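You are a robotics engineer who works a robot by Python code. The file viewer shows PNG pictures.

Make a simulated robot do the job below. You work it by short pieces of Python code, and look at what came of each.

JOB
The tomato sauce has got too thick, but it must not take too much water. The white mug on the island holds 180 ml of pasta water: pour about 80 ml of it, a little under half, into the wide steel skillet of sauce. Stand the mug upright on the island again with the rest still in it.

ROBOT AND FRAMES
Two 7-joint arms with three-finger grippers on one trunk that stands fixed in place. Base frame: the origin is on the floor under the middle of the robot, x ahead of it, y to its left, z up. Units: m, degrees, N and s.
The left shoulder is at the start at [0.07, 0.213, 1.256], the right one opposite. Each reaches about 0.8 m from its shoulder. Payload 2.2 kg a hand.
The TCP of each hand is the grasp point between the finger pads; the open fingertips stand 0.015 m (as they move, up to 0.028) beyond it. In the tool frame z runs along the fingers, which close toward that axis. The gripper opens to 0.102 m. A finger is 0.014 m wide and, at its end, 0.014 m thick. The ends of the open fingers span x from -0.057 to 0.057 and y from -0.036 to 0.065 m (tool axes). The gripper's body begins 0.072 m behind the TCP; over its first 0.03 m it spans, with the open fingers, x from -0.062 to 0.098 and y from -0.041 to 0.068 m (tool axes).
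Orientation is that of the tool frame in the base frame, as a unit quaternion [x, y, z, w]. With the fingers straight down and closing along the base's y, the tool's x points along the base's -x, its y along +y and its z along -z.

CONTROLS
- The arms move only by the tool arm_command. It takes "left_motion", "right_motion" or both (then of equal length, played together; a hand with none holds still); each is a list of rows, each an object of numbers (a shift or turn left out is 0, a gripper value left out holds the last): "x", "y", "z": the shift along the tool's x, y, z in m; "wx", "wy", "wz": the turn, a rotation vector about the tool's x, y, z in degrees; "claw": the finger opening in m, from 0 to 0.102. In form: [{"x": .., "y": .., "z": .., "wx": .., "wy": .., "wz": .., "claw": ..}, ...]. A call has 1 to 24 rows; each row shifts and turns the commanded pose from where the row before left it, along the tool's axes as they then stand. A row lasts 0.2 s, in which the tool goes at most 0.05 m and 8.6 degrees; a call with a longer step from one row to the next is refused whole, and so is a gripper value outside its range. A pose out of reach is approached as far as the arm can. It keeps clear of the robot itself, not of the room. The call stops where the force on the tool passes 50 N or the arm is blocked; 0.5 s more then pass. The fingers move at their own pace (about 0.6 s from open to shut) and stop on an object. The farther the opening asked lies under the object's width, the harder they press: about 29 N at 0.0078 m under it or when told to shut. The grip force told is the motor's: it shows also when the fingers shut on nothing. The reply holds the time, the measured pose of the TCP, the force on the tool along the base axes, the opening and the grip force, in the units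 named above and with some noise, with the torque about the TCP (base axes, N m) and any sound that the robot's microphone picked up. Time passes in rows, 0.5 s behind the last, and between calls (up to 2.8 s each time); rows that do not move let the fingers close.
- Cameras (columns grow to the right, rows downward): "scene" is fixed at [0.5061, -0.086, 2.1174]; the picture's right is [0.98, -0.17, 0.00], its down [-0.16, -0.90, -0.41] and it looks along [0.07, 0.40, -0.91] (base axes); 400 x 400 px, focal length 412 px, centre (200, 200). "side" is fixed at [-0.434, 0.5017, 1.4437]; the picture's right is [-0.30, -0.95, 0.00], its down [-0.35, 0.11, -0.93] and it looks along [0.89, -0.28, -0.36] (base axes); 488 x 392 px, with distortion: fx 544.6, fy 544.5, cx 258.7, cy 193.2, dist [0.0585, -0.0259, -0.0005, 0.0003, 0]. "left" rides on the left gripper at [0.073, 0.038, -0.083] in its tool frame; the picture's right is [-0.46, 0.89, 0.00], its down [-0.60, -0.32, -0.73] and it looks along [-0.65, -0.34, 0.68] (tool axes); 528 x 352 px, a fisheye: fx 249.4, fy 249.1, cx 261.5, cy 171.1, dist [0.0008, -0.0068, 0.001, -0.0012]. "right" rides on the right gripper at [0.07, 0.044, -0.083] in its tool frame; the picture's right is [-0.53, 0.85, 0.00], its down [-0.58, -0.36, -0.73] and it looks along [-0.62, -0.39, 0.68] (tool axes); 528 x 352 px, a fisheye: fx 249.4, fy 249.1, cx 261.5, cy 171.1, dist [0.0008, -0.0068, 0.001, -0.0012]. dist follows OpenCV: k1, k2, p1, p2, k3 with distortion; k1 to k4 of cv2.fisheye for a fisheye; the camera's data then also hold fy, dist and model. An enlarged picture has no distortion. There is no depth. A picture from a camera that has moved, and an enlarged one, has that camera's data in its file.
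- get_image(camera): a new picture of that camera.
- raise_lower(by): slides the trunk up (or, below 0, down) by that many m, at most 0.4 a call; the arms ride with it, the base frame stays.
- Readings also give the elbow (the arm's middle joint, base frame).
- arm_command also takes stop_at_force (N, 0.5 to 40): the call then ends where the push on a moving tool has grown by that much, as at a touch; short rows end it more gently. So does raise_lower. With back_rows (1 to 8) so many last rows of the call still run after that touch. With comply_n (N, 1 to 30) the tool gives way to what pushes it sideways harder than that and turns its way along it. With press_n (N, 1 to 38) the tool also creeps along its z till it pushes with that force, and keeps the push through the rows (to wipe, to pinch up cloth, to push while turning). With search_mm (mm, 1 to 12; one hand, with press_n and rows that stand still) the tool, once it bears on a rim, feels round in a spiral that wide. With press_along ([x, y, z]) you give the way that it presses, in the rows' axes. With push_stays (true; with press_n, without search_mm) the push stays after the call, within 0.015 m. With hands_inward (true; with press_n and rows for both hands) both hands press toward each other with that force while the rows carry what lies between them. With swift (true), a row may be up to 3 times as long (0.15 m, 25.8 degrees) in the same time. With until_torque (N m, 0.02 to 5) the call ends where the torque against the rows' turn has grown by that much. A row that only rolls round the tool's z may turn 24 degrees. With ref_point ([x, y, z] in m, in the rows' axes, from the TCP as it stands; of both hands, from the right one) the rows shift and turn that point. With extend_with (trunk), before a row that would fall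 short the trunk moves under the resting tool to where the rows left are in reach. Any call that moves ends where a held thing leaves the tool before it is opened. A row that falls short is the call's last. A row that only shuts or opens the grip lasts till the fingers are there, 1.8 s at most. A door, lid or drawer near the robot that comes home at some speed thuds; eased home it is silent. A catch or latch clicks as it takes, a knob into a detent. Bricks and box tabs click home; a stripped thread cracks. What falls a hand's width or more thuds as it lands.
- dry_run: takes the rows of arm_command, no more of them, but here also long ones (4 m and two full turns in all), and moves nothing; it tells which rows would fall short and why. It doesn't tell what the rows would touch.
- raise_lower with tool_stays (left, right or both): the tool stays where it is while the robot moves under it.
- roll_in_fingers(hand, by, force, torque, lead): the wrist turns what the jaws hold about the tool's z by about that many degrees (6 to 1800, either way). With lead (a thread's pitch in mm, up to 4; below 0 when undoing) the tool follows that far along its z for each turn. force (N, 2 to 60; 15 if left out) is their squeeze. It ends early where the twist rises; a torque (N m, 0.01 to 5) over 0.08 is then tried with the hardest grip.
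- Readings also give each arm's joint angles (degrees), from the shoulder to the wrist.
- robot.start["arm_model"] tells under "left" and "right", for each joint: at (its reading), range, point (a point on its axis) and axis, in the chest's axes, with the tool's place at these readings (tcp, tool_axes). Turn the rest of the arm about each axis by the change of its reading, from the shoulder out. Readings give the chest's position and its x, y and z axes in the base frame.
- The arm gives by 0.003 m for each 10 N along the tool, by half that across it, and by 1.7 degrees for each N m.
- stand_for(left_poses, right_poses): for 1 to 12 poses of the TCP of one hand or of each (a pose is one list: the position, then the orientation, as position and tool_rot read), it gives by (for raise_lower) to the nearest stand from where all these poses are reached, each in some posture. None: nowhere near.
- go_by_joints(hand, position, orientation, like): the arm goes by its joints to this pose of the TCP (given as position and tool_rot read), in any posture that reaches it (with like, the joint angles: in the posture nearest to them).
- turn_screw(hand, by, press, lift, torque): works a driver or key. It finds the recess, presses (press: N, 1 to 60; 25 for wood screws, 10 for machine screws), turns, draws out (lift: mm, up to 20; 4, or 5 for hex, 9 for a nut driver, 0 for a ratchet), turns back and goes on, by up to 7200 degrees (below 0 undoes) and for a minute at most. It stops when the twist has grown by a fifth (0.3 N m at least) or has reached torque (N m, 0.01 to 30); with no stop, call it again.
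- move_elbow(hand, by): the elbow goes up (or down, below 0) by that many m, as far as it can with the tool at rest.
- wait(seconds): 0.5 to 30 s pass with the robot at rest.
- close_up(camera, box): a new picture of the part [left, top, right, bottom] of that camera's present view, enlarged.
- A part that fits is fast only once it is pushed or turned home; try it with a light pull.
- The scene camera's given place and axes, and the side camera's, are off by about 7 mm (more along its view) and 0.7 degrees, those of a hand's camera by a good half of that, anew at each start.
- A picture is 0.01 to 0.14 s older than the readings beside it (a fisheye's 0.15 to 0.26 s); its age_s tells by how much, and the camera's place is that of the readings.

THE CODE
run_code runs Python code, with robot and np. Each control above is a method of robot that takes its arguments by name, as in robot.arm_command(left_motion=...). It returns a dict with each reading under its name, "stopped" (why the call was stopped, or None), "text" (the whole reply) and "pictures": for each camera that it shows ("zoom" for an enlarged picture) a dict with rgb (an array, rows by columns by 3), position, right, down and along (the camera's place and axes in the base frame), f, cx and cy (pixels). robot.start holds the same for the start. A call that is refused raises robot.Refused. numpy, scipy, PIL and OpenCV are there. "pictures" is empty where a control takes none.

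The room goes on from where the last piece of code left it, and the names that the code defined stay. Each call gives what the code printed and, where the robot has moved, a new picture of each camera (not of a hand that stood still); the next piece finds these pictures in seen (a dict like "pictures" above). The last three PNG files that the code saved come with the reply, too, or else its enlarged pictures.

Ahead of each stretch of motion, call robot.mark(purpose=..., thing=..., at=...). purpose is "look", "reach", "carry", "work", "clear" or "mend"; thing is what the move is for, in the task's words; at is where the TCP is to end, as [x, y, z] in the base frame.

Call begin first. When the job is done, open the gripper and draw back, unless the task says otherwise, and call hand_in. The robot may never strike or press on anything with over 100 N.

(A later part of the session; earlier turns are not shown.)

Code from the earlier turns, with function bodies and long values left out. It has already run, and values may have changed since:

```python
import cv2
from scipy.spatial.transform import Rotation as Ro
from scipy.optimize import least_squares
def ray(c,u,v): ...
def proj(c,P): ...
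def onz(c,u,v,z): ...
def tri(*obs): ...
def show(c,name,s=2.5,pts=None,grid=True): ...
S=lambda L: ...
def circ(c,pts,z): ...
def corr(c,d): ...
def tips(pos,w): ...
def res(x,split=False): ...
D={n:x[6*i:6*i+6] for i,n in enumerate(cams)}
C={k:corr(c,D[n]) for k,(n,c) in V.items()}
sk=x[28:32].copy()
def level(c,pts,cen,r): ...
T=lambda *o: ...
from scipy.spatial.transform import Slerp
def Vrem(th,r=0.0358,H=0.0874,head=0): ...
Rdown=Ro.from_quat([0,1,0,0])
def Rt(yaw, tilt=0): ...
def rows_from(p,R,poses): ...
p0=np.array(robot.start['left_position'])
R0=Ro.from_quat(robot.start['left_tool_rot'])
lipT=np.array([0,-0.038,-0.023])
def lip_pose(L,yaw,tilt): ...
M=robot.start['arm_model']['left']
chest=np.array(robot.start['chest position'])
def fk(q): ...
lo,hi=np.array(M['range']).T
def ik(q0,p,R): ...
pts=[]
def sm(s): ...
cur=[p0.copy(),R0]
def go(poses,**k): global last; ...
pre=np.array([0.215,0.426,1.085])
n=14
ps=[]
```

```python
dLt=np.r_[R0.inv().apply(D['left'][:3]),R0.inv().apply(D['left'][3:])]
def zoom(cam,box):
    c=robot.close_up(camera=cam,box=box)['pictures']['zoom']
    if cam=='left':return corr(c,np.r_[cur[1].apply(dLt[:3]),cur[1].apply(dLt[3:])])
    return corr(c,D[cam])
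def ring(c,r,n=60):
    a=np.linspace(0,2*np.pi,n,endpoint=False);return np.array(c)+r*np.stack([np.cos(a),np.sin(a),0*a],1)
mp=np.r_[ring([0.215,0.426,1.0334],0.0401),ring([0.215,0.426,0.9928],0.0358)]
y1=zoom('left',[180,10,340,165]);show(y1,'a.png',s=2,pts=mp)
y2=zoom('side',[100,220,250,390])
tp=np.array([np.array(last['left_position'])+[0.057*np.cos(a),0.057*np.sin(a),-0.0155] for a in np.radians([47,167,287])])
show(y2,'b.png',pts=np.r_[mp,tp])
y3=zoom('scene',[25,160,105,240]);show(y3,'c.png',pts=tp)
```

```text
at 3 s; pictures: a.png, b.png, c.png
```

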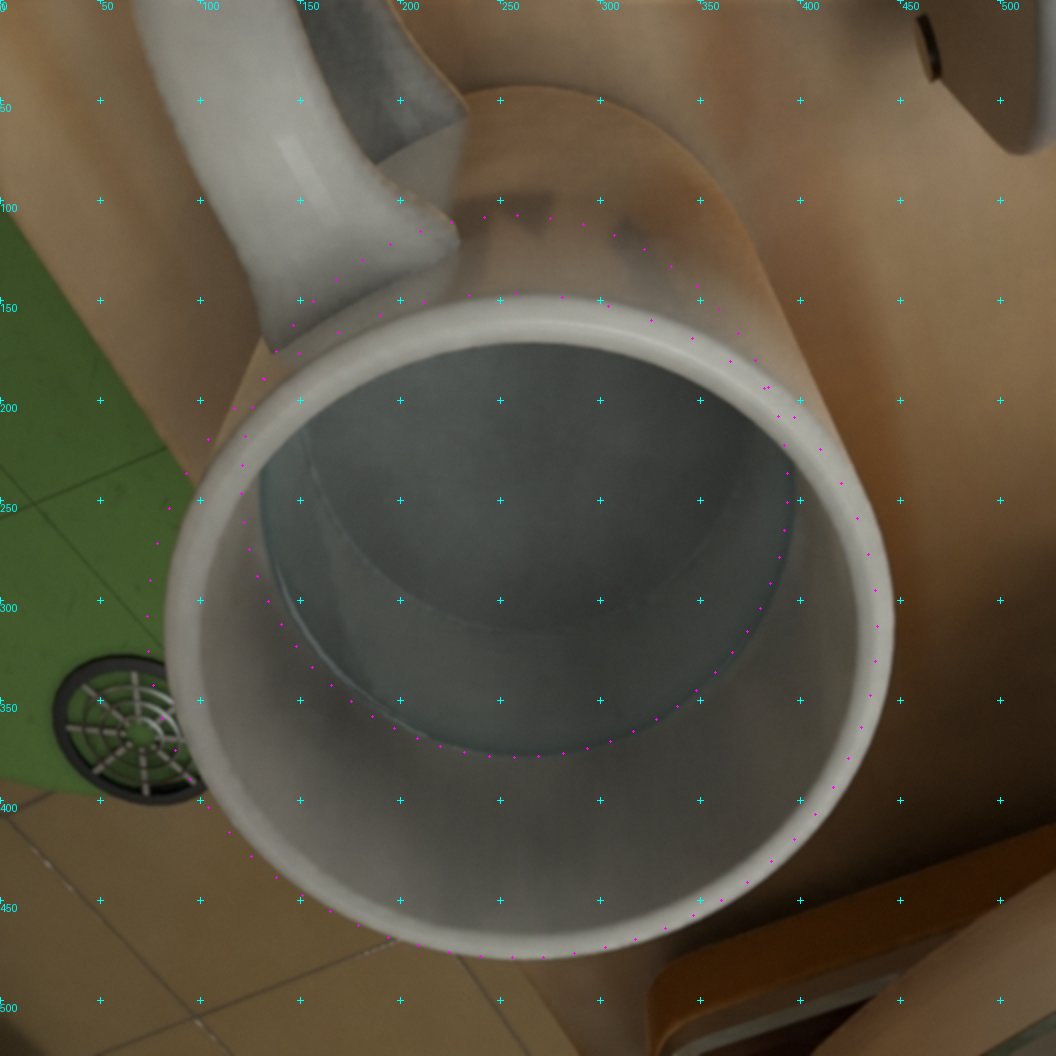

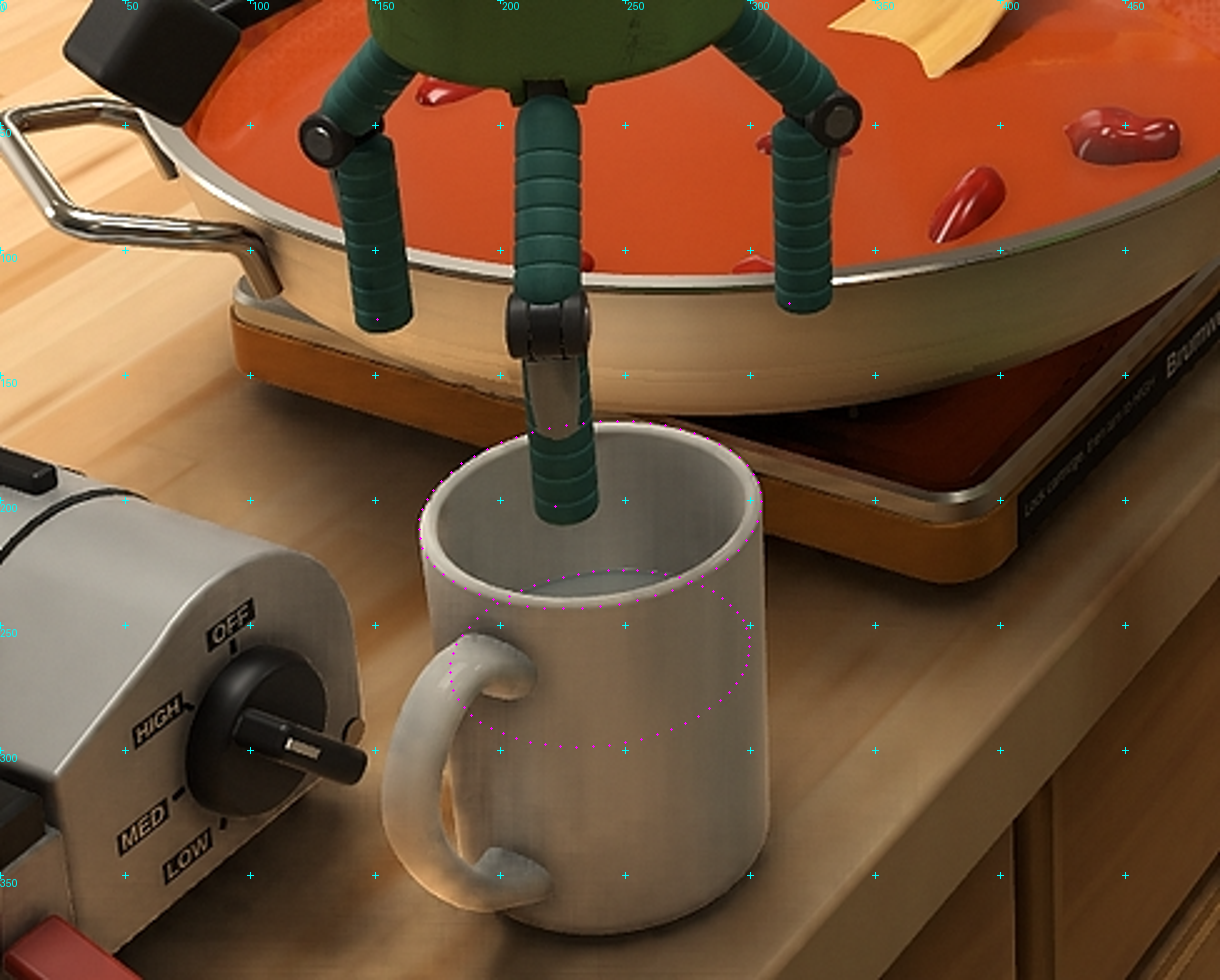

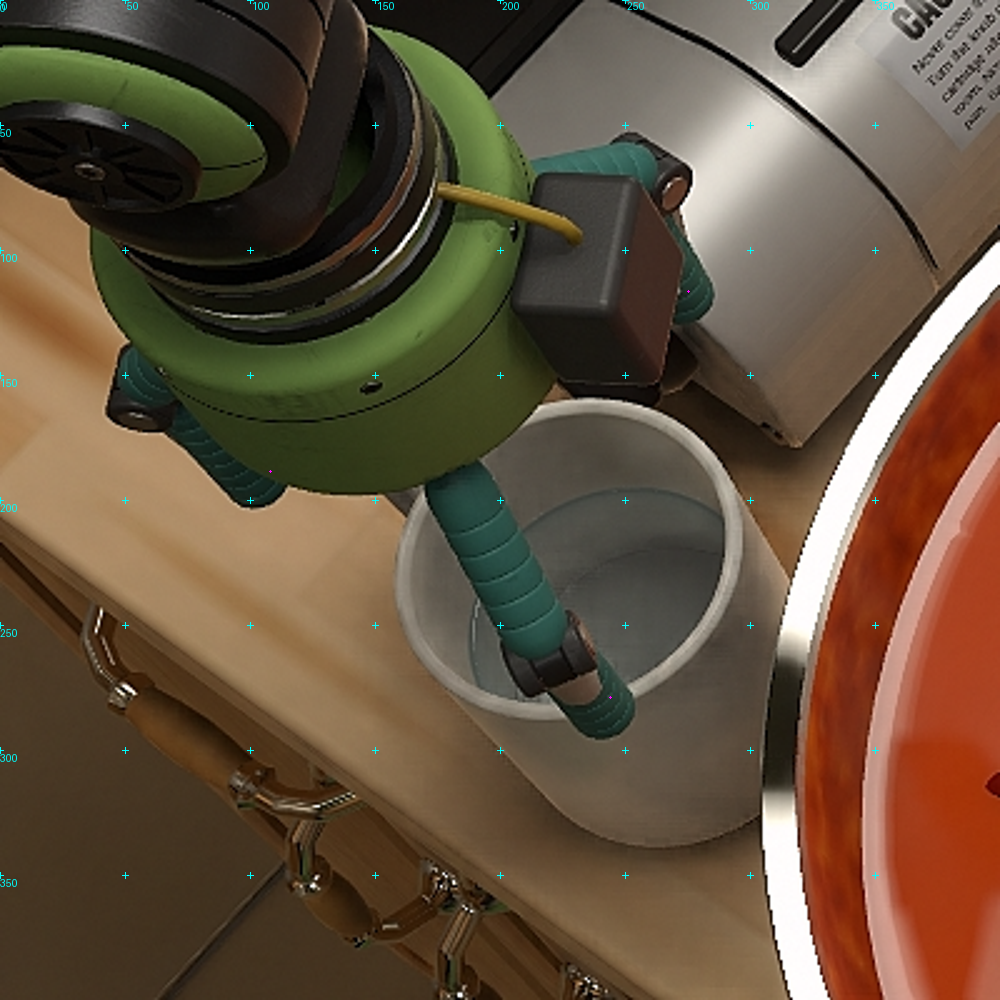

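```python
G=np.array([0.2155,0.4263,1.010])
n=7
ps=[(pre+(G-pre)*sm(i/n),Rt(-43)) for i in range(1,n+1)]
ps+=[(G,Rt(-43),0.086),(G,Rt(-43),0.070),(G,Rt(-43))]
r=go(ps)
```

```text
time: 6.3
left_position: [0.2161, 0.4264, 1.011]
left_tool_rot: [0.366, 0.931, 0.0, 0.001]
left_ft_force: [1.4, 1.5, 0.6]
left_mean force: [0.33, 0.79, 0.76]
left_wrist_torque: [0.01, -0.01, -0.01]
left_width: 0.074
left_gripper_force: 22.7
left_joint angles: [50.0, 121.7, -73.1, 138.5, 89.9, -63.0, -23.1]
left_elbow: [-0.0294, 0.4849, 1.3529]
left joints allow a turn about the tool's z of: [150.0, -190.0]
trunk travel left (down, up): [-0.794, 0.146]
chest position: [0.0003, 0.0011, 1.257]
chest axes: [[1.0, 0.0, -0.0001], [0.0, 1.0, -0.0004], [0.0001, 0.0004, 1.0]]
at 6 s; pictures: scene, left, side
```

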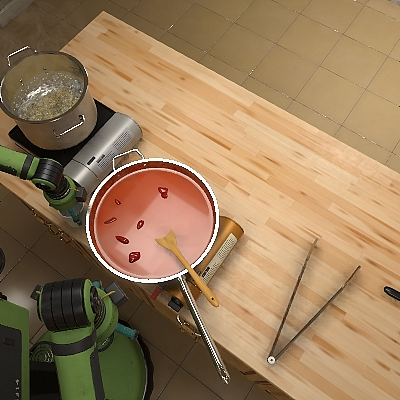

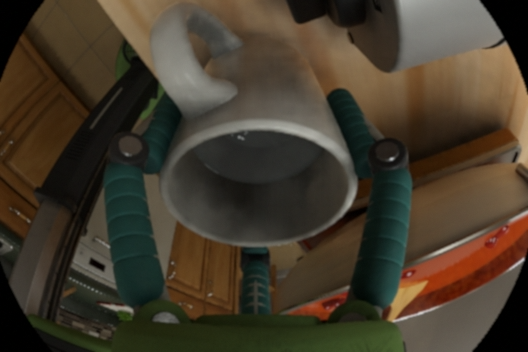

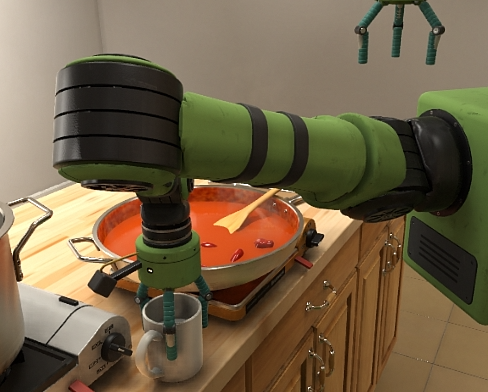

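```python
g1=zoom('left',[150,90,370,260]);show(g1,'a.png',s=2,pts=mp)
g2=zoom('side',[100,240,250,392]);show(g2,'b.png',pts=mp)
g1raw=robot.close_up(camera='left',box=[150,90,370,260]);print(g1raw['text'])
```

```text
2.14 times; it has an f, cx and cy of its own
at 6 s; pictures: a.png, b.png
```

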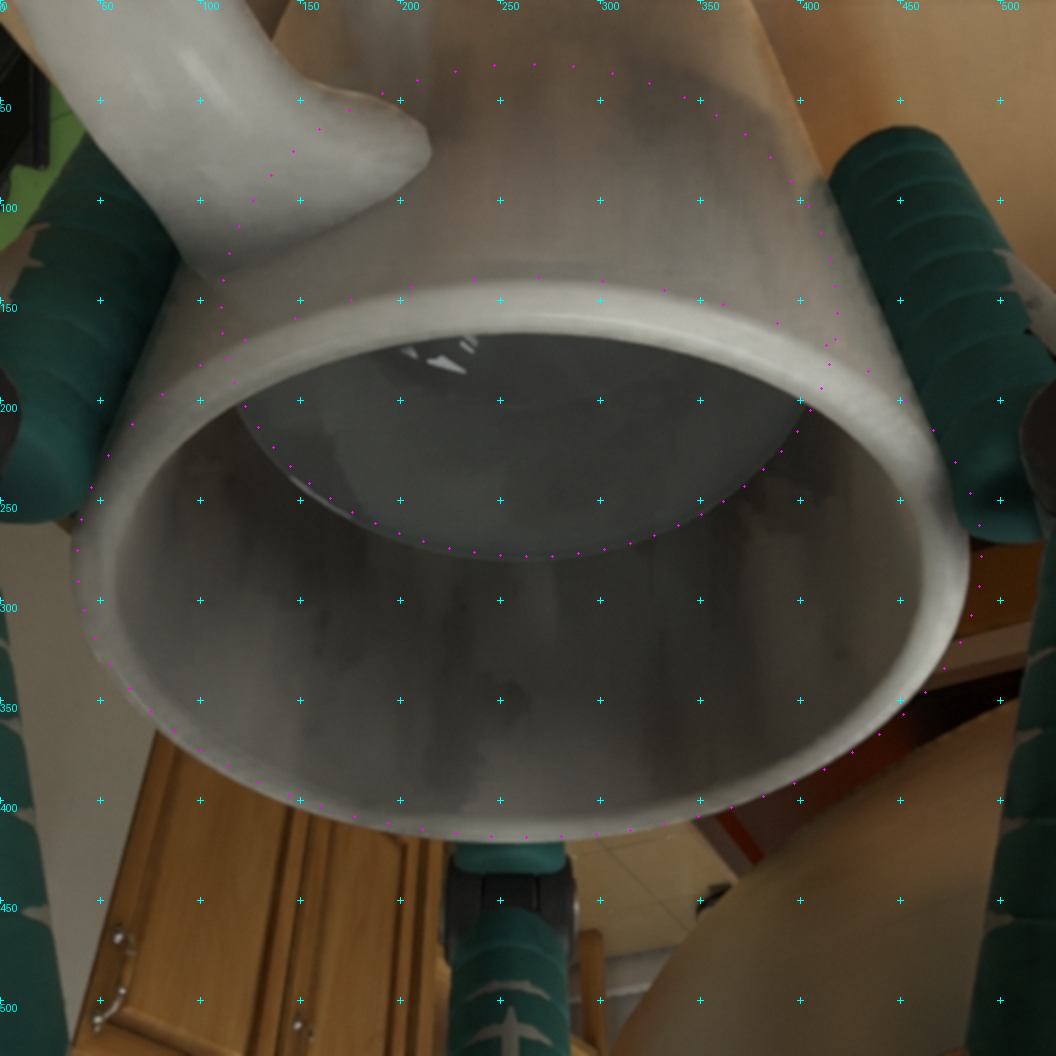

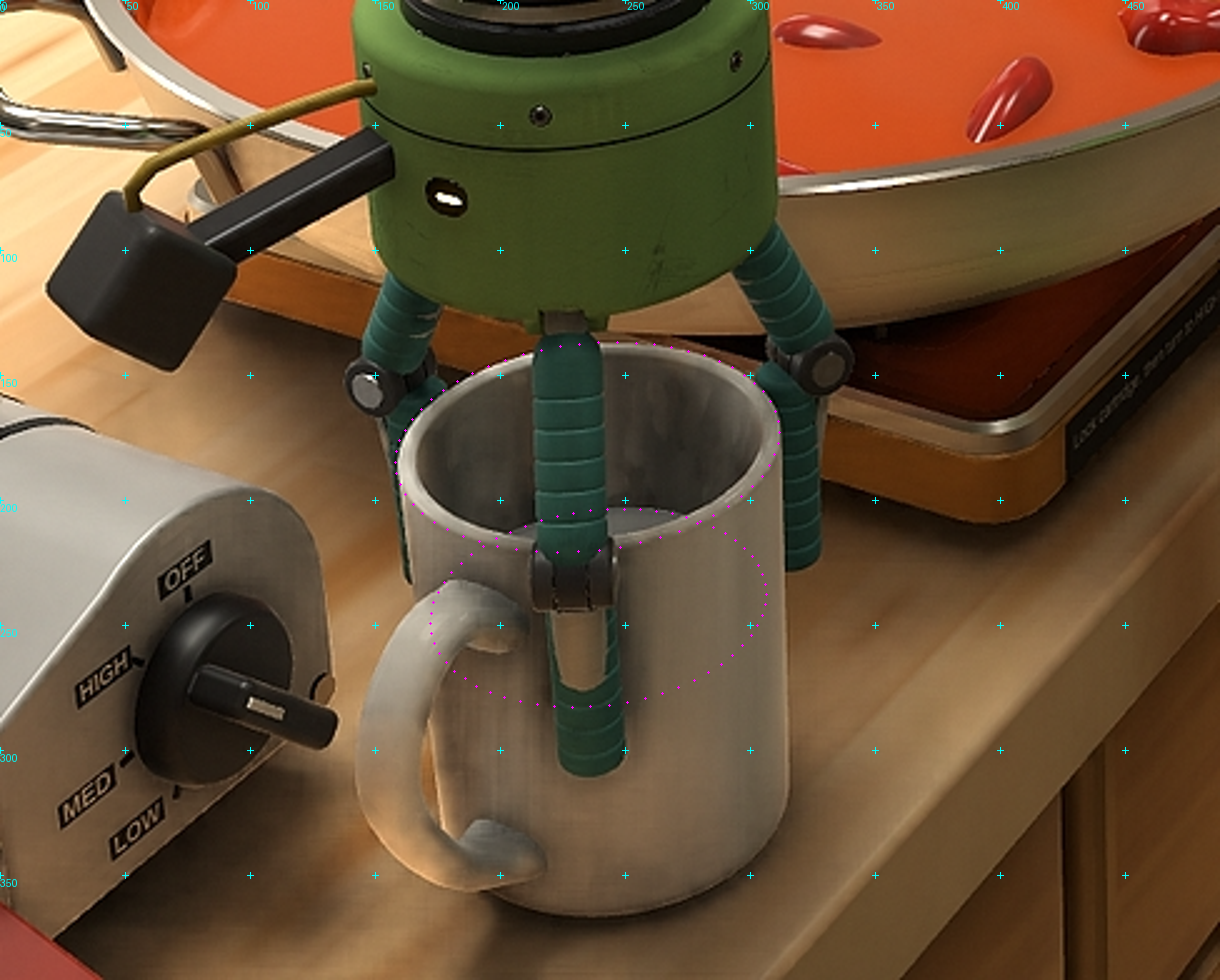

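```python
lipT=np.array([0,-0.038,-0.0245]);YW=-85
def lipz(t):return 1.050+0.095*np.cos(np.radians(t))
def pour_pose(t):return lip_pose([0.45,0.375,lipz(t)],YW,t)
E=pour_pose(42)[0];print(E)
def carry(s,E,t1):
    a=sm((s-0.28)/0.72)
    z=G[2]+(1.168-G[2])*sm(s/0.45)+(E[2]-1.168)*sm((s-0.65)/0.35)
    return (np.r_[G[:2]+(E-G)[:2]*a,z],Rt(-43+(YW+43)*a,t1*sm((s-0.5)/0.5)))
cps=[carry(i/24,E,42) for i in range(1,25)]
body=np.concatenate([ring([0,0,z],0.04) for z in np.linspace(-0.0245,0.071,8)]+[ring([0,0,0.071],0.02),[[0.07,0,0.04],[0.06,0,0.058]]])
camb=np.array([[0.098,0.034,-0.09],[0.078,0.068,-0.09],[0.088,0.051,-0.09]])
rimS=ring(sk[:3],sk[3]-0.003,400);ph=np.linspace([0.2363,0.563,1.184],[0.3012,0.5934,1.1825],10)
from scipy.spatial.distance import cdist
q=np.array(last['left_joint angles'])
for p,R in cps:
    B=R.apply(body)+p;q,e=ik(q,p,R)
    print(p,round(B[:,2].min(),3),round(cdist(B,rimS).min(),3),round(cdist(R.apply(camb)+p,ph).min(),3),q.round(0),fk(q)[2][3])
print(robot.dry_run(left_motion=rows_from(*cur,cps[1::2]+[pour_pose(t) for t in(50,60,70)]))['text'])
```

```text
[0.4945 0.3789 1.1278]
[0.2155 0.4263 1.0138] 0.943 0.03 0.093 [ 50. 122. -72. 139.  91. -64. -23.] [-0.0293  0.4847  1.3498]
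[0.2155 0.4263 1.0242] 0.953 0.025 0.084 [ 51. 123. -70. 139.  93. -65. -24.] [-0.0336  0.4821  1.3524]
[0.2155 0.4263 1.0398] 0.969 0.024 0.071 [ 52. 124. -68. 139.  96. -68. -25.] [-0.0397  0.4784  1.3557]
[0.2155 0.4263 1.059 ] 0.988 0.024 0.058 [ 53. 126. -64. 139. 100. -71. -27.] [-0.0463  0.4743  1.3591]
[0.2155 0.4263 1.0802] 1.009 0.024 0.048 [ 54. 127. -60. 139. 104. -74. -28.] [-0.0523  0.4703  1.3621]
[0.2155 0.4263 1.1021] 1.031 0.024 0.047 [ 55. 128. -56. 138. 108. -78. -29.] [-0.057   0.4668  1.3647]
[0.2157 0.4263 1.1231] 1.052 0.024 0.054 [ 55. 129. -52. 136. 111. -82. -30.] [-0.0599  0.4644  1.367 ]
[0.2199 0.4256 1.1416] 1.071 0.024 0.064 [ 55. 128. -47. 135. 114. -85. -30.] [-0.0568  0.4654  1.3682]
[0.2288 0.424  1.1563] 1.085 0.03 0.073 [ 54. 126. -43. 133. 116. -88. -30.] [-0.0473  0.47    1.3682]
[0.2418 0.4218 1.1655] 1.095 0.038 0.081 [ 51. 123. -38. 130. 116. -90. -30.] [-0.0322  0.4773  1.3661]
[0.2584 0.419  1.168 ] 1.097 0.04 0.086 [ 48. 119. -34. 128. 116. -92. -30.] [-0.0125  0.4863  1.3607]
[0.2777 0.4157 1.168 ] 1.097 0.04 0.089 [ 45. 114. -29. 126. 114. -94. -30.] [0.0113 0.4959 1.3511]
[0.2993 0.4121 1.168 ] 1.096 0.04 0.097 [ 40. 108. -23. 124. 111. -97. -30.] [0.0371 0.5046 1.3364]
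[0.3223 0.4081 1.168 ] 1.095 0.039 0.108 [  34.  102.  -14.  122.  107. -100.  -30.] [0.0632 0.5114 1.3154]
[0.3463 0.4041 1.168 ] 1.093 0.047 0.121 [ 19. 103.  -1. 121. 104. -96. -33.] [0.0757 0.5091 1.3261]
[0.3705 0.4    1.1677] 1.09 0.063 0.134 [ 10. 105.   5. 121. 102. -89. -35.] [0.0835 0.5046 1.3419]
[0.3942 0.3959 1.165 ] 1.086 0.073 0.146 [  5. 107.   8. 121.  99. -83. -37.] [0.0907 0.502  1.3489]
[0.4169 0.3921 1.16  ] 1.079 0.079 0.157 [  1. 107.  10. 122.  94. -77. -38.] [0.0966 0.5013 1.3494]
[0.4379 0.3885 1.1536] 1.072 0.081 0.167 [ -2. 107.  11. 123.  88. -71. -38.] [0.1014 0.5021 1.3456]
[0.4565 0.3853 1.1465] 1.065 0.078 0.176 [ -5. 106.  11. 124.  82. -66. -38.] [0.1053 0.5036 1.3392]
[0.4722 0.3827 1.1395] 1.058 0.071 0.184 [ -7. 104.  11. 124.  76. -61. -37.] [0.1083 0.5052 1.3319]
[0.4841 0.3806 1.1336] 1.053 0.064 0.19 [-10. 104.  11. 124.  71. -57. -36.] [0.1107 0.5065 1.3256]
[0.4918 0.3793 1.1294] 1.05 0.058 0.194 [-11. 103.  11. 124.  68. -54. -36.] [0.1122 0.5073 1.3212]
[0.4945 0.3789 1.1278] 1.048 0.056 0.195 [-12. 103.  11. 124.  66. -53. -35.] [0.1127 0.5075 1.3196]
every row is in reach
at 6 s; pictures: scene, side
```

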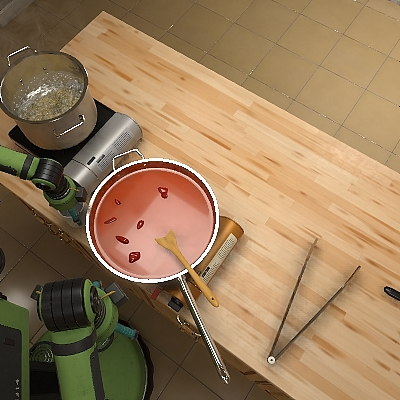

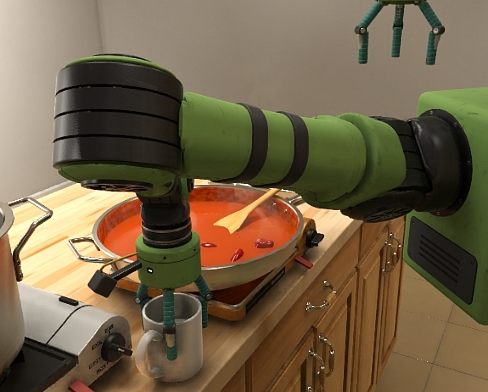

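```python
E=pour_pose(40)[0]
cps=[carry(i/24,E,40) for i in range(1,25)]
cps[0]=(*cps[0],0.066)
robot.mark(purpose='carry',thing='white mug',at=[float(v) for v in E])
r=go(cps)
w0=robot.wait(seconds=3);print('\n'.join(l for l in w0['text'].split('\n') if 'force' in l or 'torque' in l))
h1=zoom('left',[150,90,370,260]);show(h1,'a.png',s=2)
h2=zoom('side',[110,110,290,280]);show(h2,'b.png',s=2)
h3=zoom('scene',[80,140,220,280]);show(h3,'c.png',s=2)
```

```text
time: 12.2
left_position: [0.4944, 0.3788, 1.1285]
left_tool_rot: [0.635, 0.692, 0.253, 0.232]
left_ft_force: [0.0, -0.1, -5.0]
left_wrist_torque: [-0.01, 0.09, -0.02]
left_width: 0.074
left_gripper_force: 29.0
left_joint angles: [-13.9, 103.5, 13.6, 123.1, 69.4, -54.0, -37.2]
left_elbow: [0.1175, 0.504, 1.3242]
left joints allow a turn about the tool's z of: [170.0, -210.0]
trunk travel left (down, up): [-0.794, 0.146]
chest position: [0.0006, 0.0014, 1.2559]
chest axes: [[1.0, 0.0, -0.0005], [0.0, 1.0, -0.0005], [0.0005, 0.0005, 1.0]]
left_ft_force: [-0.3, 0.2, -5.0]
left_mean force: [-0.17, -0.05, -4.76]
left_wrist_torque: [-0.01, 0.08, -0.01]
left_gripper_force: 28.3
right_ft_force: [0.3, -0.7, 0.2]
right_mean force: [-0.03, -0.05, -0.06]
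right_wrist_torque: [-0.03, 0.0, 0.01]
right_gripper_force: 0.0
at 15 s; pictures: scene, left, side, a.png, b.png, c.png
```

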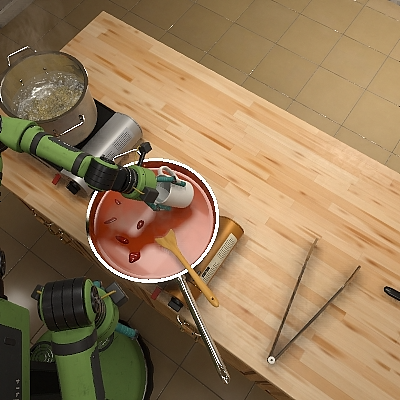

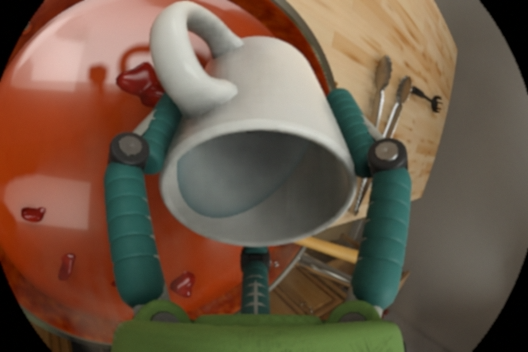

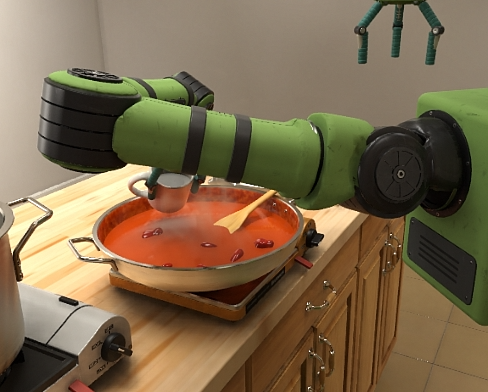

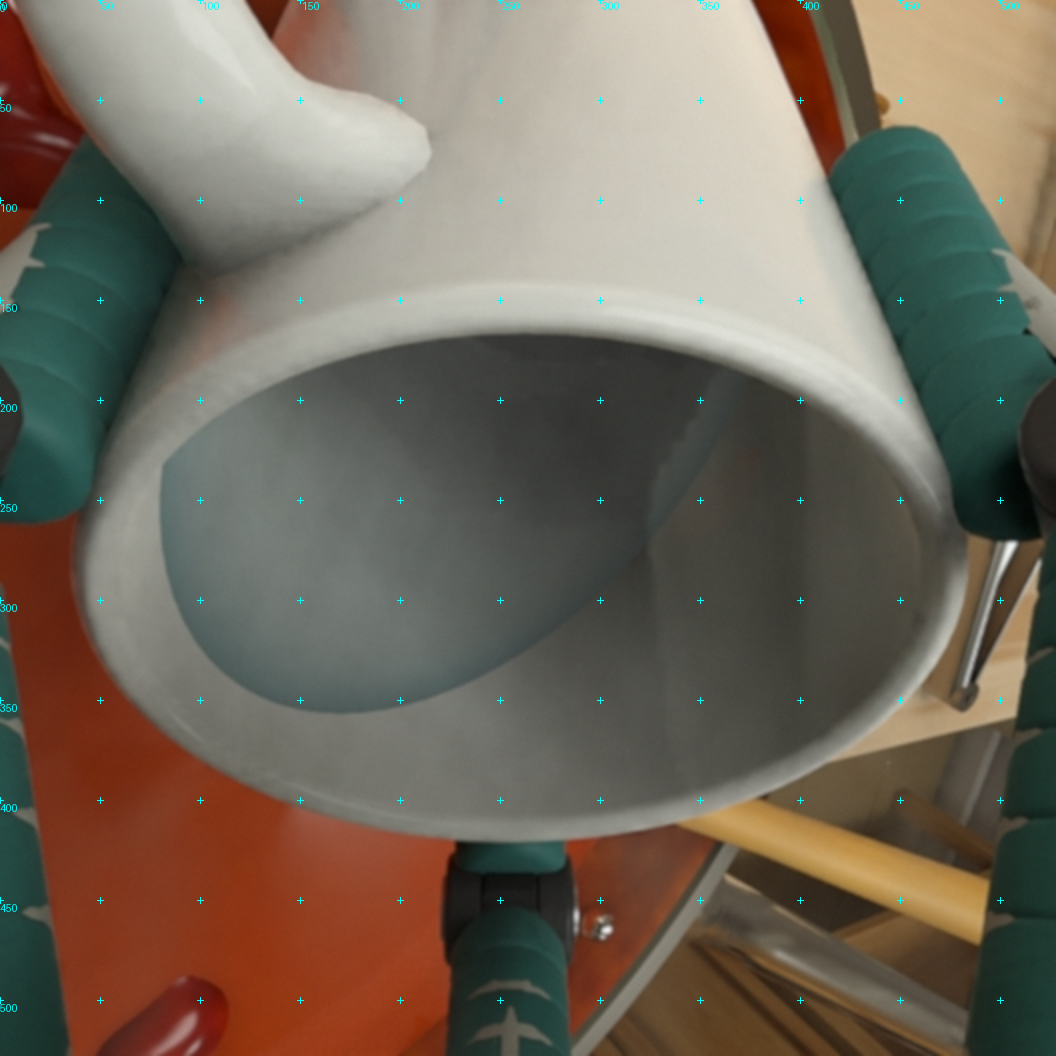

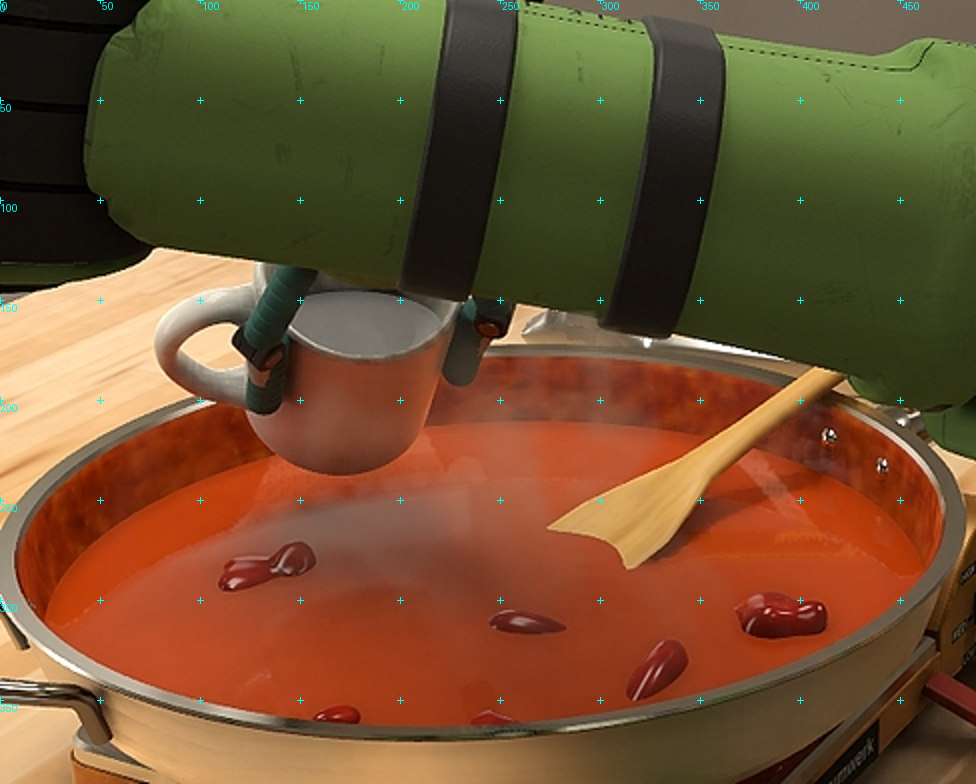

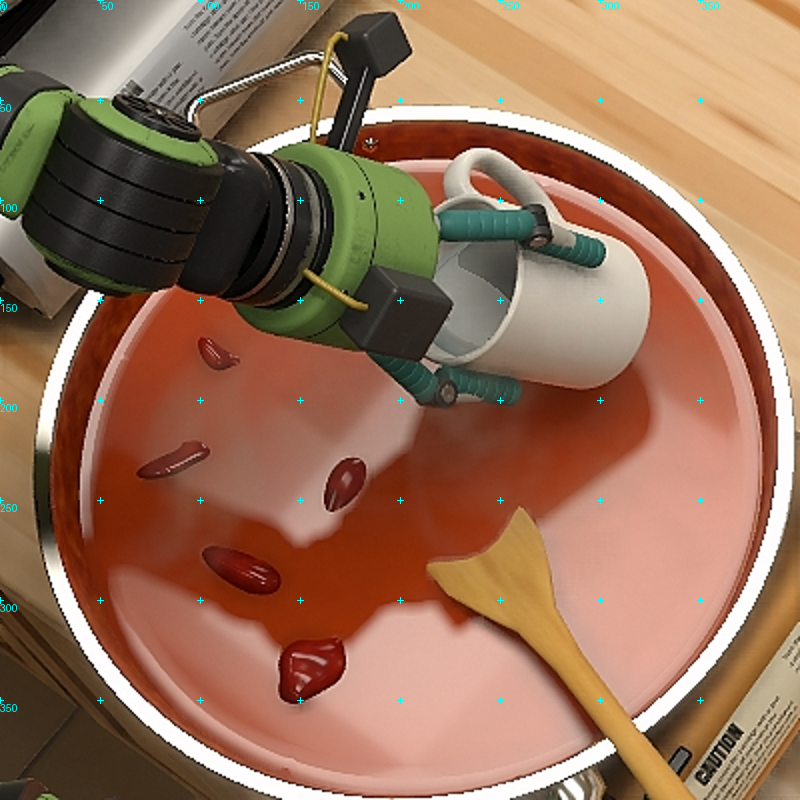

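```python
def totool(c,p,R):
    o=dict(c);o['position']=R.inv().apply(c['position']-p)
    for k in('right','down','along'):o[k]=R.inv().apply(c[k])
    return o
pm=np.array(w0['left_position']);Rm=Ro.from_quat(w0['left_tool_rot'])
ct=totool(h1,pm,Rm);print(ct['position'],np.degrees(np.arccos(-Rm.apply([0,0,1])[2])))
S2=lambda L:np.array(L,float)/2
inner=S2([(115,580),(135,505),(235,404),(380,348),(530,333),(680,352),(805,400),(895,490),(922,570)])
outer=S2([(71,560),(95,650),(200,755),(350,820),(520,843),(680,825),(830,760),(935,660),(969,560),(530,281),(380,297),(680,298)])
wl0=S2([(238,410),(290,478),(350,517),(430,549),(520,561),(610,551),(700,517),(760,470),(803,405)])
wl40=S2([(162,470),(162,540),(178,610),(215,668),(270,703),(340,713),(420,700),(500,665),(580,610),(650,545),(710,455),(738,380)])
def torus_d(c,cen,Rr,pts):
    Rg=ring(cen,Rr,1500)-c['position']
    return np.array([np.linalg.norm(np.cross(Rg,ray(c,u,v)),axis=1).min() for u,v in pts])
def wall(c,cen,ri,pts):
    o=c['position'];out=[]
    for u,v in pts:
        d=ray(c,u,v);e=o[:2]-cen[:2];a=d[:2]@d[:2];b=e@d[:2];cc=e@e-ri*ri
        out.append(o+d*(-b+np.sqrt(max(b*b-a*cc,0)))/a)
    return np.array(out)
up40=Rm.inv().apply([0,0,1]);up0=np.array([0,0,-1.])
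def f(x):
    c=corr(ct,np.r_[0,0,0,x[5:8]]);cen=x[:3];t=x[3];Rr=0.040-t;ri=0.04-2*t
    W=cen+[0,0,x[4]]
    return np.r_[(torus_d(c,cen,Rr,np.r_[inner,outer])-t)/0.0002,(wall(c,cen,ri,wl0)-W)@up0/0.0004,(wall(c,cen,ri,wl40)-W)@up40/0.0004,x[5:8]/0.008]
s=least_squares(f,[0,0,-0.0225,0.002,0.04,0,0,0],x_scale=0.001,diff_step=None);X=s.x;print(X,s.fun.round(1))
ri=0.04-2*X[3];dep=X[4]+180e-6/(np.pi*ri*ri);print(ri,dep)
for th in(48,50,60,61,62,63,64,65,66):
    t=np.radians(th);hd=X[3]*(1-np.sin(t))
    print(th,round(Vrem(th,ri,dep,hd),1),round(Vrem(th,ri,dep+X[3]),1),round(Vrem(th,ri,dep+X[3],0.002),1))
```

```text
[ 0.072   0.037  -0.0824] 40.153855388075684
[ 0.0004 -0.0027 -0.0235  0.0018  0.0398 -0.0067 -0.0095  0.0155] [-1.5 -0.  -0.4 -0.5 -0.2 -0.1 -0.6  1.3 -0.4  0.9 -0.5 -2.2 -1.   1.   1.8 -0.6 -0.4  1.5 -0.4 -0.8 -0.1 -4.3 -2.  -2.5 -1.2 -0.3  0.2  0.8 -0.1
 -3.1 -1.9  1.1  3.1  3.9  3.7  2.8  2.2  1.6  1.6  3.   0.8 -5.7 -0.8 -1.2  1.9]
0.03640869952620553 0.08302622934149617
48 180.2 184.8 197.2
50 167.8 172.6 185.4
60 107.0 110.9 123.1
61 101.5 105.2 117.2
62 96.1 99.7 111.5
63 90.8 94.3 105.9
64 85.6 89.0 100.4
65 80.6 83.8 95.1
66 75.7 78.8 89.8
at 15 s; pictures: none, as the robot has not moved
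```

```python
def f(x):
    c=corr(ct,np.r_[0,0,0,x[5:8]]);cen=x[:3];t=x[3];Rr=0.040-t;ri=x[8]
    W=cen+[0,0,x[4]]
    return np.r_[(torus_d(c,cen,Rr,np.r_[inner,outer])-t)/0.0002,(wall(c,cen,ri,wl0)-W)@up0/0.0004,(wall(c,cen,ri,wl40)-W)@up40/0.0004,x[5:8]/0.008]
s=least_squares(f,[0,0,-0.0225,0.002,0.04,0,0,0,0.035],x_scale=0.001);X=s.x;print(X,s.fun.round(1))
ri=X[8];dep=X[4]+180e-6/(np.pi*ri*ri);print(ri,dep)
for th in(48,50,60,61,62,63,64,65,66):
    t=np.radians(th);hd=X[3]-(0.04-X[3]-ri)*np.sin(t)
    print(th,round(Vrem(th,ri,dep,hd),1),round(Vrem(th,ri,dep+X[3]),1),round(Vrem(th,ri,dep+X[3],0.002),1))
cfit=corr(ct,np.r_[0,0,0,X[5:8]])
def volume(pts,R):
    up=R.inv().apply([0,0,1]);P=wall(cfit,X[:3],ri,pts)-X[:3];hs=P@up
    g=np.linspace(-ri,ri,301);xx,yy=np.meshgrid(g,g);m=xx**2+yy**2<=ri*ri
    v=lambda h:np.clip(dep-(h-xx*up[0]-yy*up[1])/up[2],0,None)[m].sum()*(g[1]-g[0])**2*1e6
    return v(np.median(hs)),np.round([v(h) for h in hs])
print(volume(wl40,Rm),volume(wl0,Rt(0)))
```

```text
[-0.0016  0.0001 -0.0264  0.0019  0.0352  0.001  -0.0352 -0.0227  0.0343] [ 0.3  0.9 -1.5 -2.3 -2.1 -1.4 -0.8  2.7  1.4 -2.1 -3.  -2.3  1.2  4.3  4.8  0.6 -1.9 -1.5  0.1 -0.3 -0.1 -6.2 -4.8 -5.2 -3.7 -2.6 -1.9 -1.1 -1.6
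 -3.  16.4  4.6  2.9  2.4  2.   1.4  1.4  1.6  2.4  4.3  2.8 -2.8  0.1 -4.4 -2.8]
0.03430574959445673 0.08391668635964974
48 164.2 176.4 187.4
50 153.2 166.1 177.5
60 95.9 108.9 120.6
61 90.6 103.5 115.0
62 85.5 98.2 109.5
63 80.4 92.9 104.1
64 75.5 87.8 98.8
65 70.7 82.7 93.6
66 66.0 77.8 88.5
(np.float64(184.61598032415273), array([212., 189., 186., 185., 184., 183., 183., 183., 185., 188., 185., 175.])) (np.float64(175.55208670571153), array([171., 173., 172., 174., 176., 177., 178., 178., 176.]))
at 15 s; pictures: none, as the robot has not moved
```

```python
ang=np.linspace(0,2*np.pi,3000)
def wline(cen,r0,k,h,up):
    # water line on a wall of radius r0-k*depth; plane through depth h on the axis
    a=np.cos(ang)*up[0]+np.sin(ang)*up[1]
    z=(h*up[2]-r0*a)/(up[2]-k*a);r=r0-k*z
    return cen+np.stack([r*np.cos(ang),r*np.sin(ang),z],1)
def sdist(c,P,pts):
    U=proj(c,P);out=[]
    for p in pts:
        i=np.argmin(((U[:-1]-p)**2).sum(1));t=U[i+1]-U[i];t/=np.linalg.norm(t);e=p-U[i];out.append(t[0]*e[1]-t[1]*e[0])
    return np.array(out)
for kp in(1e-5,0.02):
    def f(x):
        c=corr(ct,np.r_[0,0,0,x[5:8]]);cen=x[:3];t=x[3];Rr=0.040-t
        return np.r_[(torus_d(c,cen,Rr,np.r_[inner,outer])-t)/0.0002,sdist(c,wline(cen,x[8],x[9],x[4],up0),wl0),sdist(c,wline(cen,x[8],x[9],x[4],up40),wl40),x[5:8]/0.008,x[9]/kp]
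    s=least_squares(f,[0,0,-0.0225,0.002,0.04,0,0,0,0.0355,0],x_scale=0.001);X=s.x;print(X,s.fun.round(1))
```

```text
[ 0.0004 -0.0031 -0.0241  0.0018  0.0391 -0.0057 -0.0148  0.0204  0.0364  0.    ] [-0.8  0.4 -0.5 -0.7 -0.4 -0.2 -0.4  1.9  0.2  0.4 -1.  -2.3 -0.6  1.7  2.4 -0.3 -0.6  1.1 -0.1 -0.4  0.1  5.   3.5  3.9  2.4  1.3  0.8  0.1  1.1
  3.4  2.2  0.7 -2.  -4.4 -4.6 -2.8 -1.6 -0.7 -0.7 -2.1  0.1  4.8 -0.7 -1.8  2.6  0. ]
[ 0.0006 -0.0032 -0.0236  0.0018  0.0383  0.0004 -0.0064  0.016   0.0371  0.0581] [-1.2  0.7  0.3 -0.  -0.1 -0.2 -0.9  1.3  0.2  1.   0.1 -1.3 -0.3  1.1  1.2 -1.5 -1.2  1.3 -0.2 -0.8  0.4 -0.9 -0.3  1.5  1.2  0.9  0.7 -0.   0.2
  1.   0.6  0.9  0.  -1.1 -1.1  0.1  0.4  0.3 -0.6 -2.9 -1.9  1.6  0.  -0.8  2.   2.9]
at 15 s; pictures: none, as the robot has not moved
```

```python
from scipy.optimize import brentq
cfit=corr(ct,np.r_[0,0,0,X[5:8]]);r0,kk=X[8],X[9]
def vol(h,th,dep):
    z=np.linspace(0,dep,3000);r=r0-kk*z
    if th<0.01:A=np.pi*r*r*(z>h)
    else:
        d=np.clip((h-z)/np.tan(np.radians(th))/r,-1,1);A=r*r*(np.arccos(d)-d*np.sqrt(1-d*d))
    return A.sum()*(z[1]-z[0])*1e6
dep=brentq(lambda d:vol(X[4],1,d)-180,0.06,0.12);print(dep,vol(X[4],40,dep))
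for th in(46,48,50,55,60,61,62,63,64,65,66):
    t=np.radians(th)
    h1_=(0.04-X[3])*np.tan(t)-X[3]/np.cos(t);h2_=r0*np.tan(t)-X[3]
    print(th,round(vol(h1_,th,dep),1),round(vol(h2_,th,dep),1),round(vol(h2_-0.002/np.cos(t),th,dep),1))
```

```text
0.08970280806984138 182.72823455161856
46 188.7 190.4 201.4
48 178.7 180.3 191.6
50 168.0 169.6 181.3
55 138.1 139.4 152.0
60 107.4 108.2 120.4
61 101.5 102.2 114.2
62 95.8 96.4 108.2
63 90.1 90.6 102.2
64 84.6 84.9 96.4
65 79.1 79.4 90.7
66 73.8 74.0 85.1
at 15 s; pictures: none, as the robot has not moved
```

```python
ts=[41,43,45.5,47.5,49,50.2,51.3,52.3,53.3,54.3,55.2,56.1,57,57.8,58.6,59.3,59.9,60.4,60.8,61]
robot.mark(purpose='work',thing='pour pasta water from the white mug into the skillet',at=[float(v) for v in pour_pose(61)[0]])
r=go([pour_pose(t) for t in ts])
k0=zoom('side',[110,130,270,280]);show(k0,'a.png',s=2)
w1=robot.wait(seconds=1.5);print(w1['left_mean force'])
w1=robot.wait(seconds=2.5);print(w1['left_mean force'],w1['left_tool_rot'])
tilt=lambda w:np.degrees(np.arccos(-Ro.from_quat(w['left_tool_rot']).apply([0,0,1])[2]));print(tilt(w1))
k1=zoom('left',[150,90,370,260]);show(k1,'b.png',s=2)
k2=zoom('side',[110,130,270,280]);show(k2,'c.png',s=2)
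```

```text
time: 19.5
left_position: [0.4889, 0.3787, 1.1174]
left_tool_rot: [0.582, 0.635, 0.374, 0.343]
left_ft_force: [-0.1, 0.6, -3.5]
left_wrist_torque: [-0.05, 0.1, 0.01]
left_width: 0.074
left_gripper_force: 28.2
left_joint angles: [-15.5, 68.5, 19.4, 134.5, 35.3, -60.2, -43.3]
left_elbow: [0.067, 0.4948, 1.1516]
left joints allow a turn about the tool's z of: [140.0, -270.0]
trunk travel left (down, up): [-0.794, 0.146]
chest position: [0.0006, 0.0012, 1.2559]
chest axes: [[1.0, 0.0, -0.0005], [0.0, 1.0, -0.0004], [0.0005, 0.0004, 1.0]]
[-0.01, 0.01, -4.29]
[0.09, 0.12, -4.24] [0.582, 0.636, 0.373, 0.342]
60.8261051977159
at 24 s; pictures: scene, left, side, a.png, b.png, c.png
```

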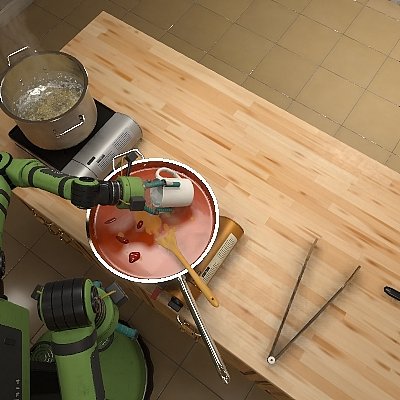

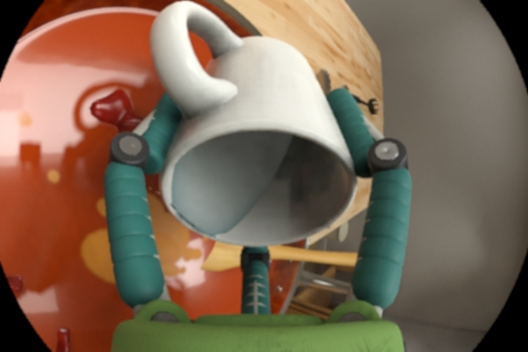

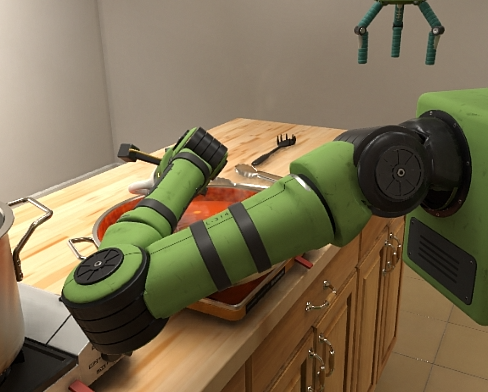

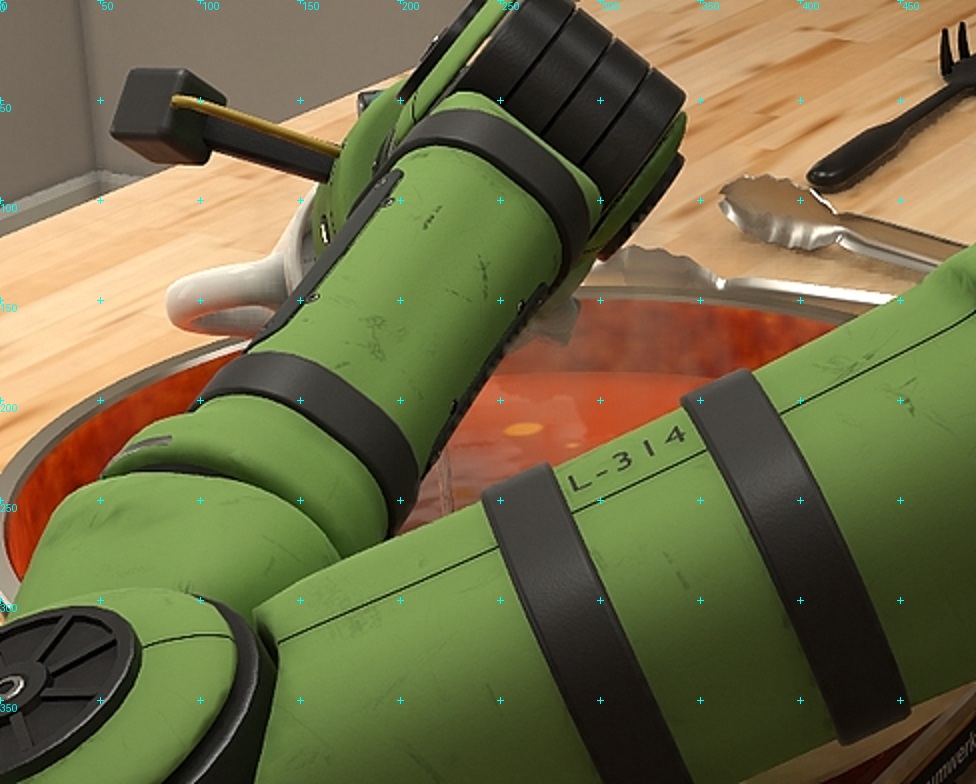

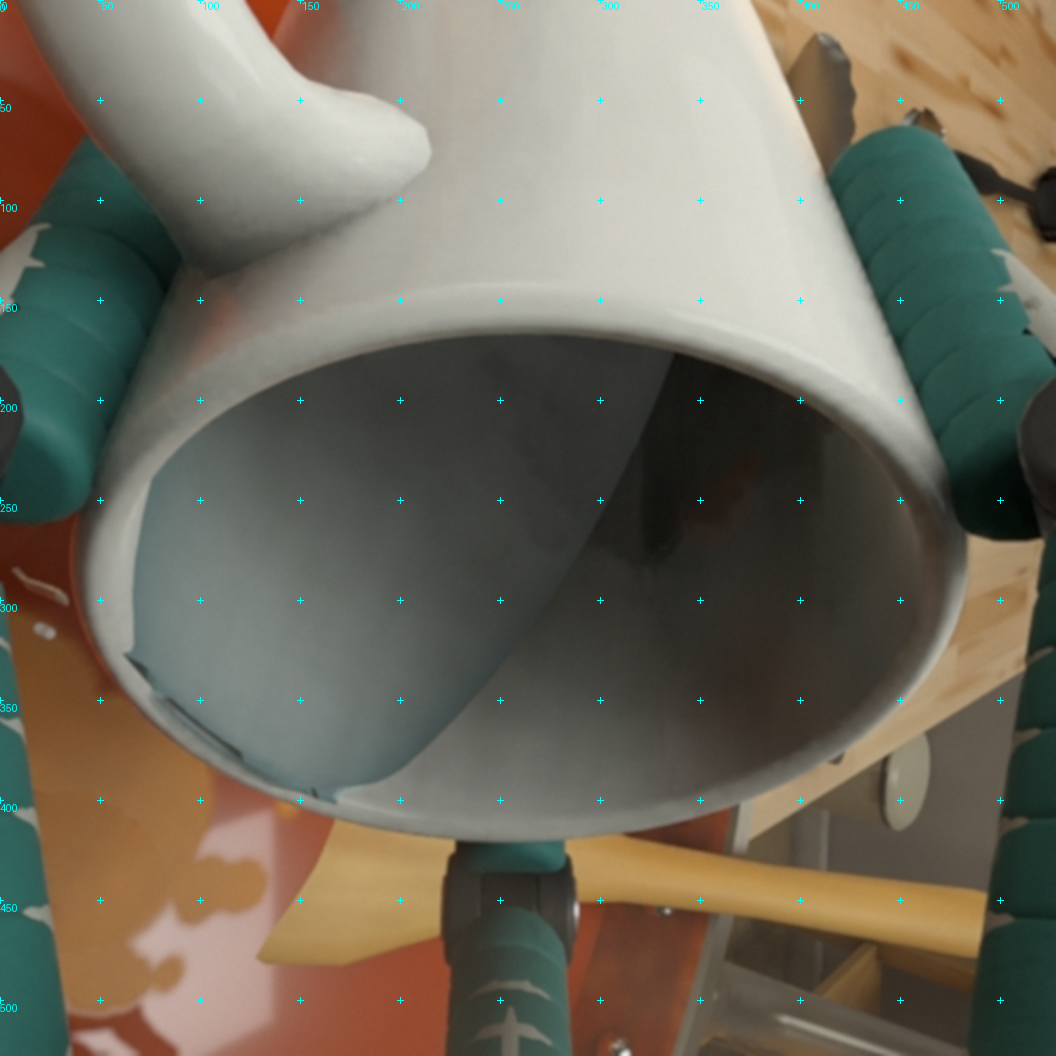

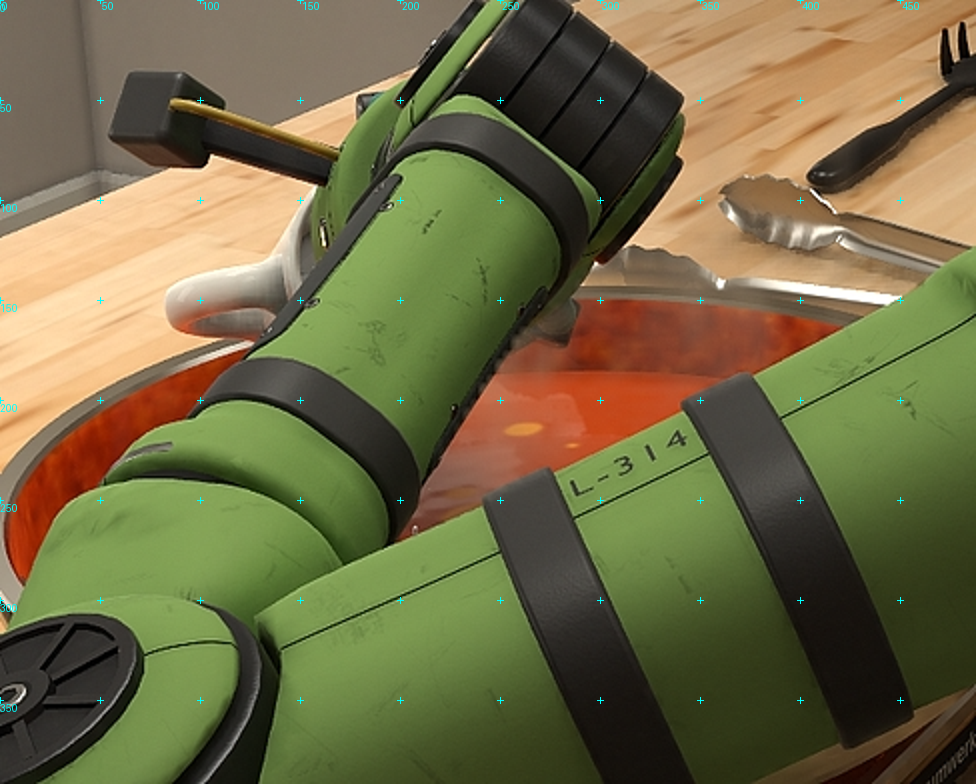

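```python
def volume(pts,w):
    R=Ro.from_quat(w['left_tool_rot']);up=R.inv().apply([0,0,1]);th=tilt(w)
    s=least_squares(lambda h:sdist(cfit,wline(X[:3],r0,kk,h[0],up),pts),[0.06],x_scale=0.001)
    return vol(s.x[0],th,dep),s.x[0],th,s.fun.round(1)
print(volume(S2([(673,357),(645,425),(605,505),(560,580),(510,650),(455,716),(410,760),(134,600),(140,530)]),w1))
k=robot.close_up(camera='left',box=[150,90,370,260]);k3=k['pictures']['zoom']
def edge(c,rows=(190,210,230,250,300,330,350)):
    im=cv2.GaussianBlur(c['rgb'].astype(float),(0,0),1.5);b=np.log(im[...,2]+3)-np.log(im[...,0]+3)
    return [(180+int(np.argmin(np.diff(b[v,180:350]))),v) for v in rows]
print(edge(k1),edge(k3))
show(k3,'a.png',s=2)
show(zoom('scene',[60,130,230,300]),'b.png')
```

```text
(np.float64(124.777881718084), np.float64(0.05741070956154596), np.float64(60.8261051977159), array([-3.6, -2.7, -1.7, -0.6,  0.4,  0.5,  0.7,  3.8,  1.5]))
[(332, 190), (323, 210), (314, 230), (348, 250), (273, 300), (251, 330), (234, 350)] [(330, 190), (322, 210), (313, 230), (348, 250), (271, 300), (248, 330), (231, 350)]
at 28 s; pictures: a.png, b.png
```

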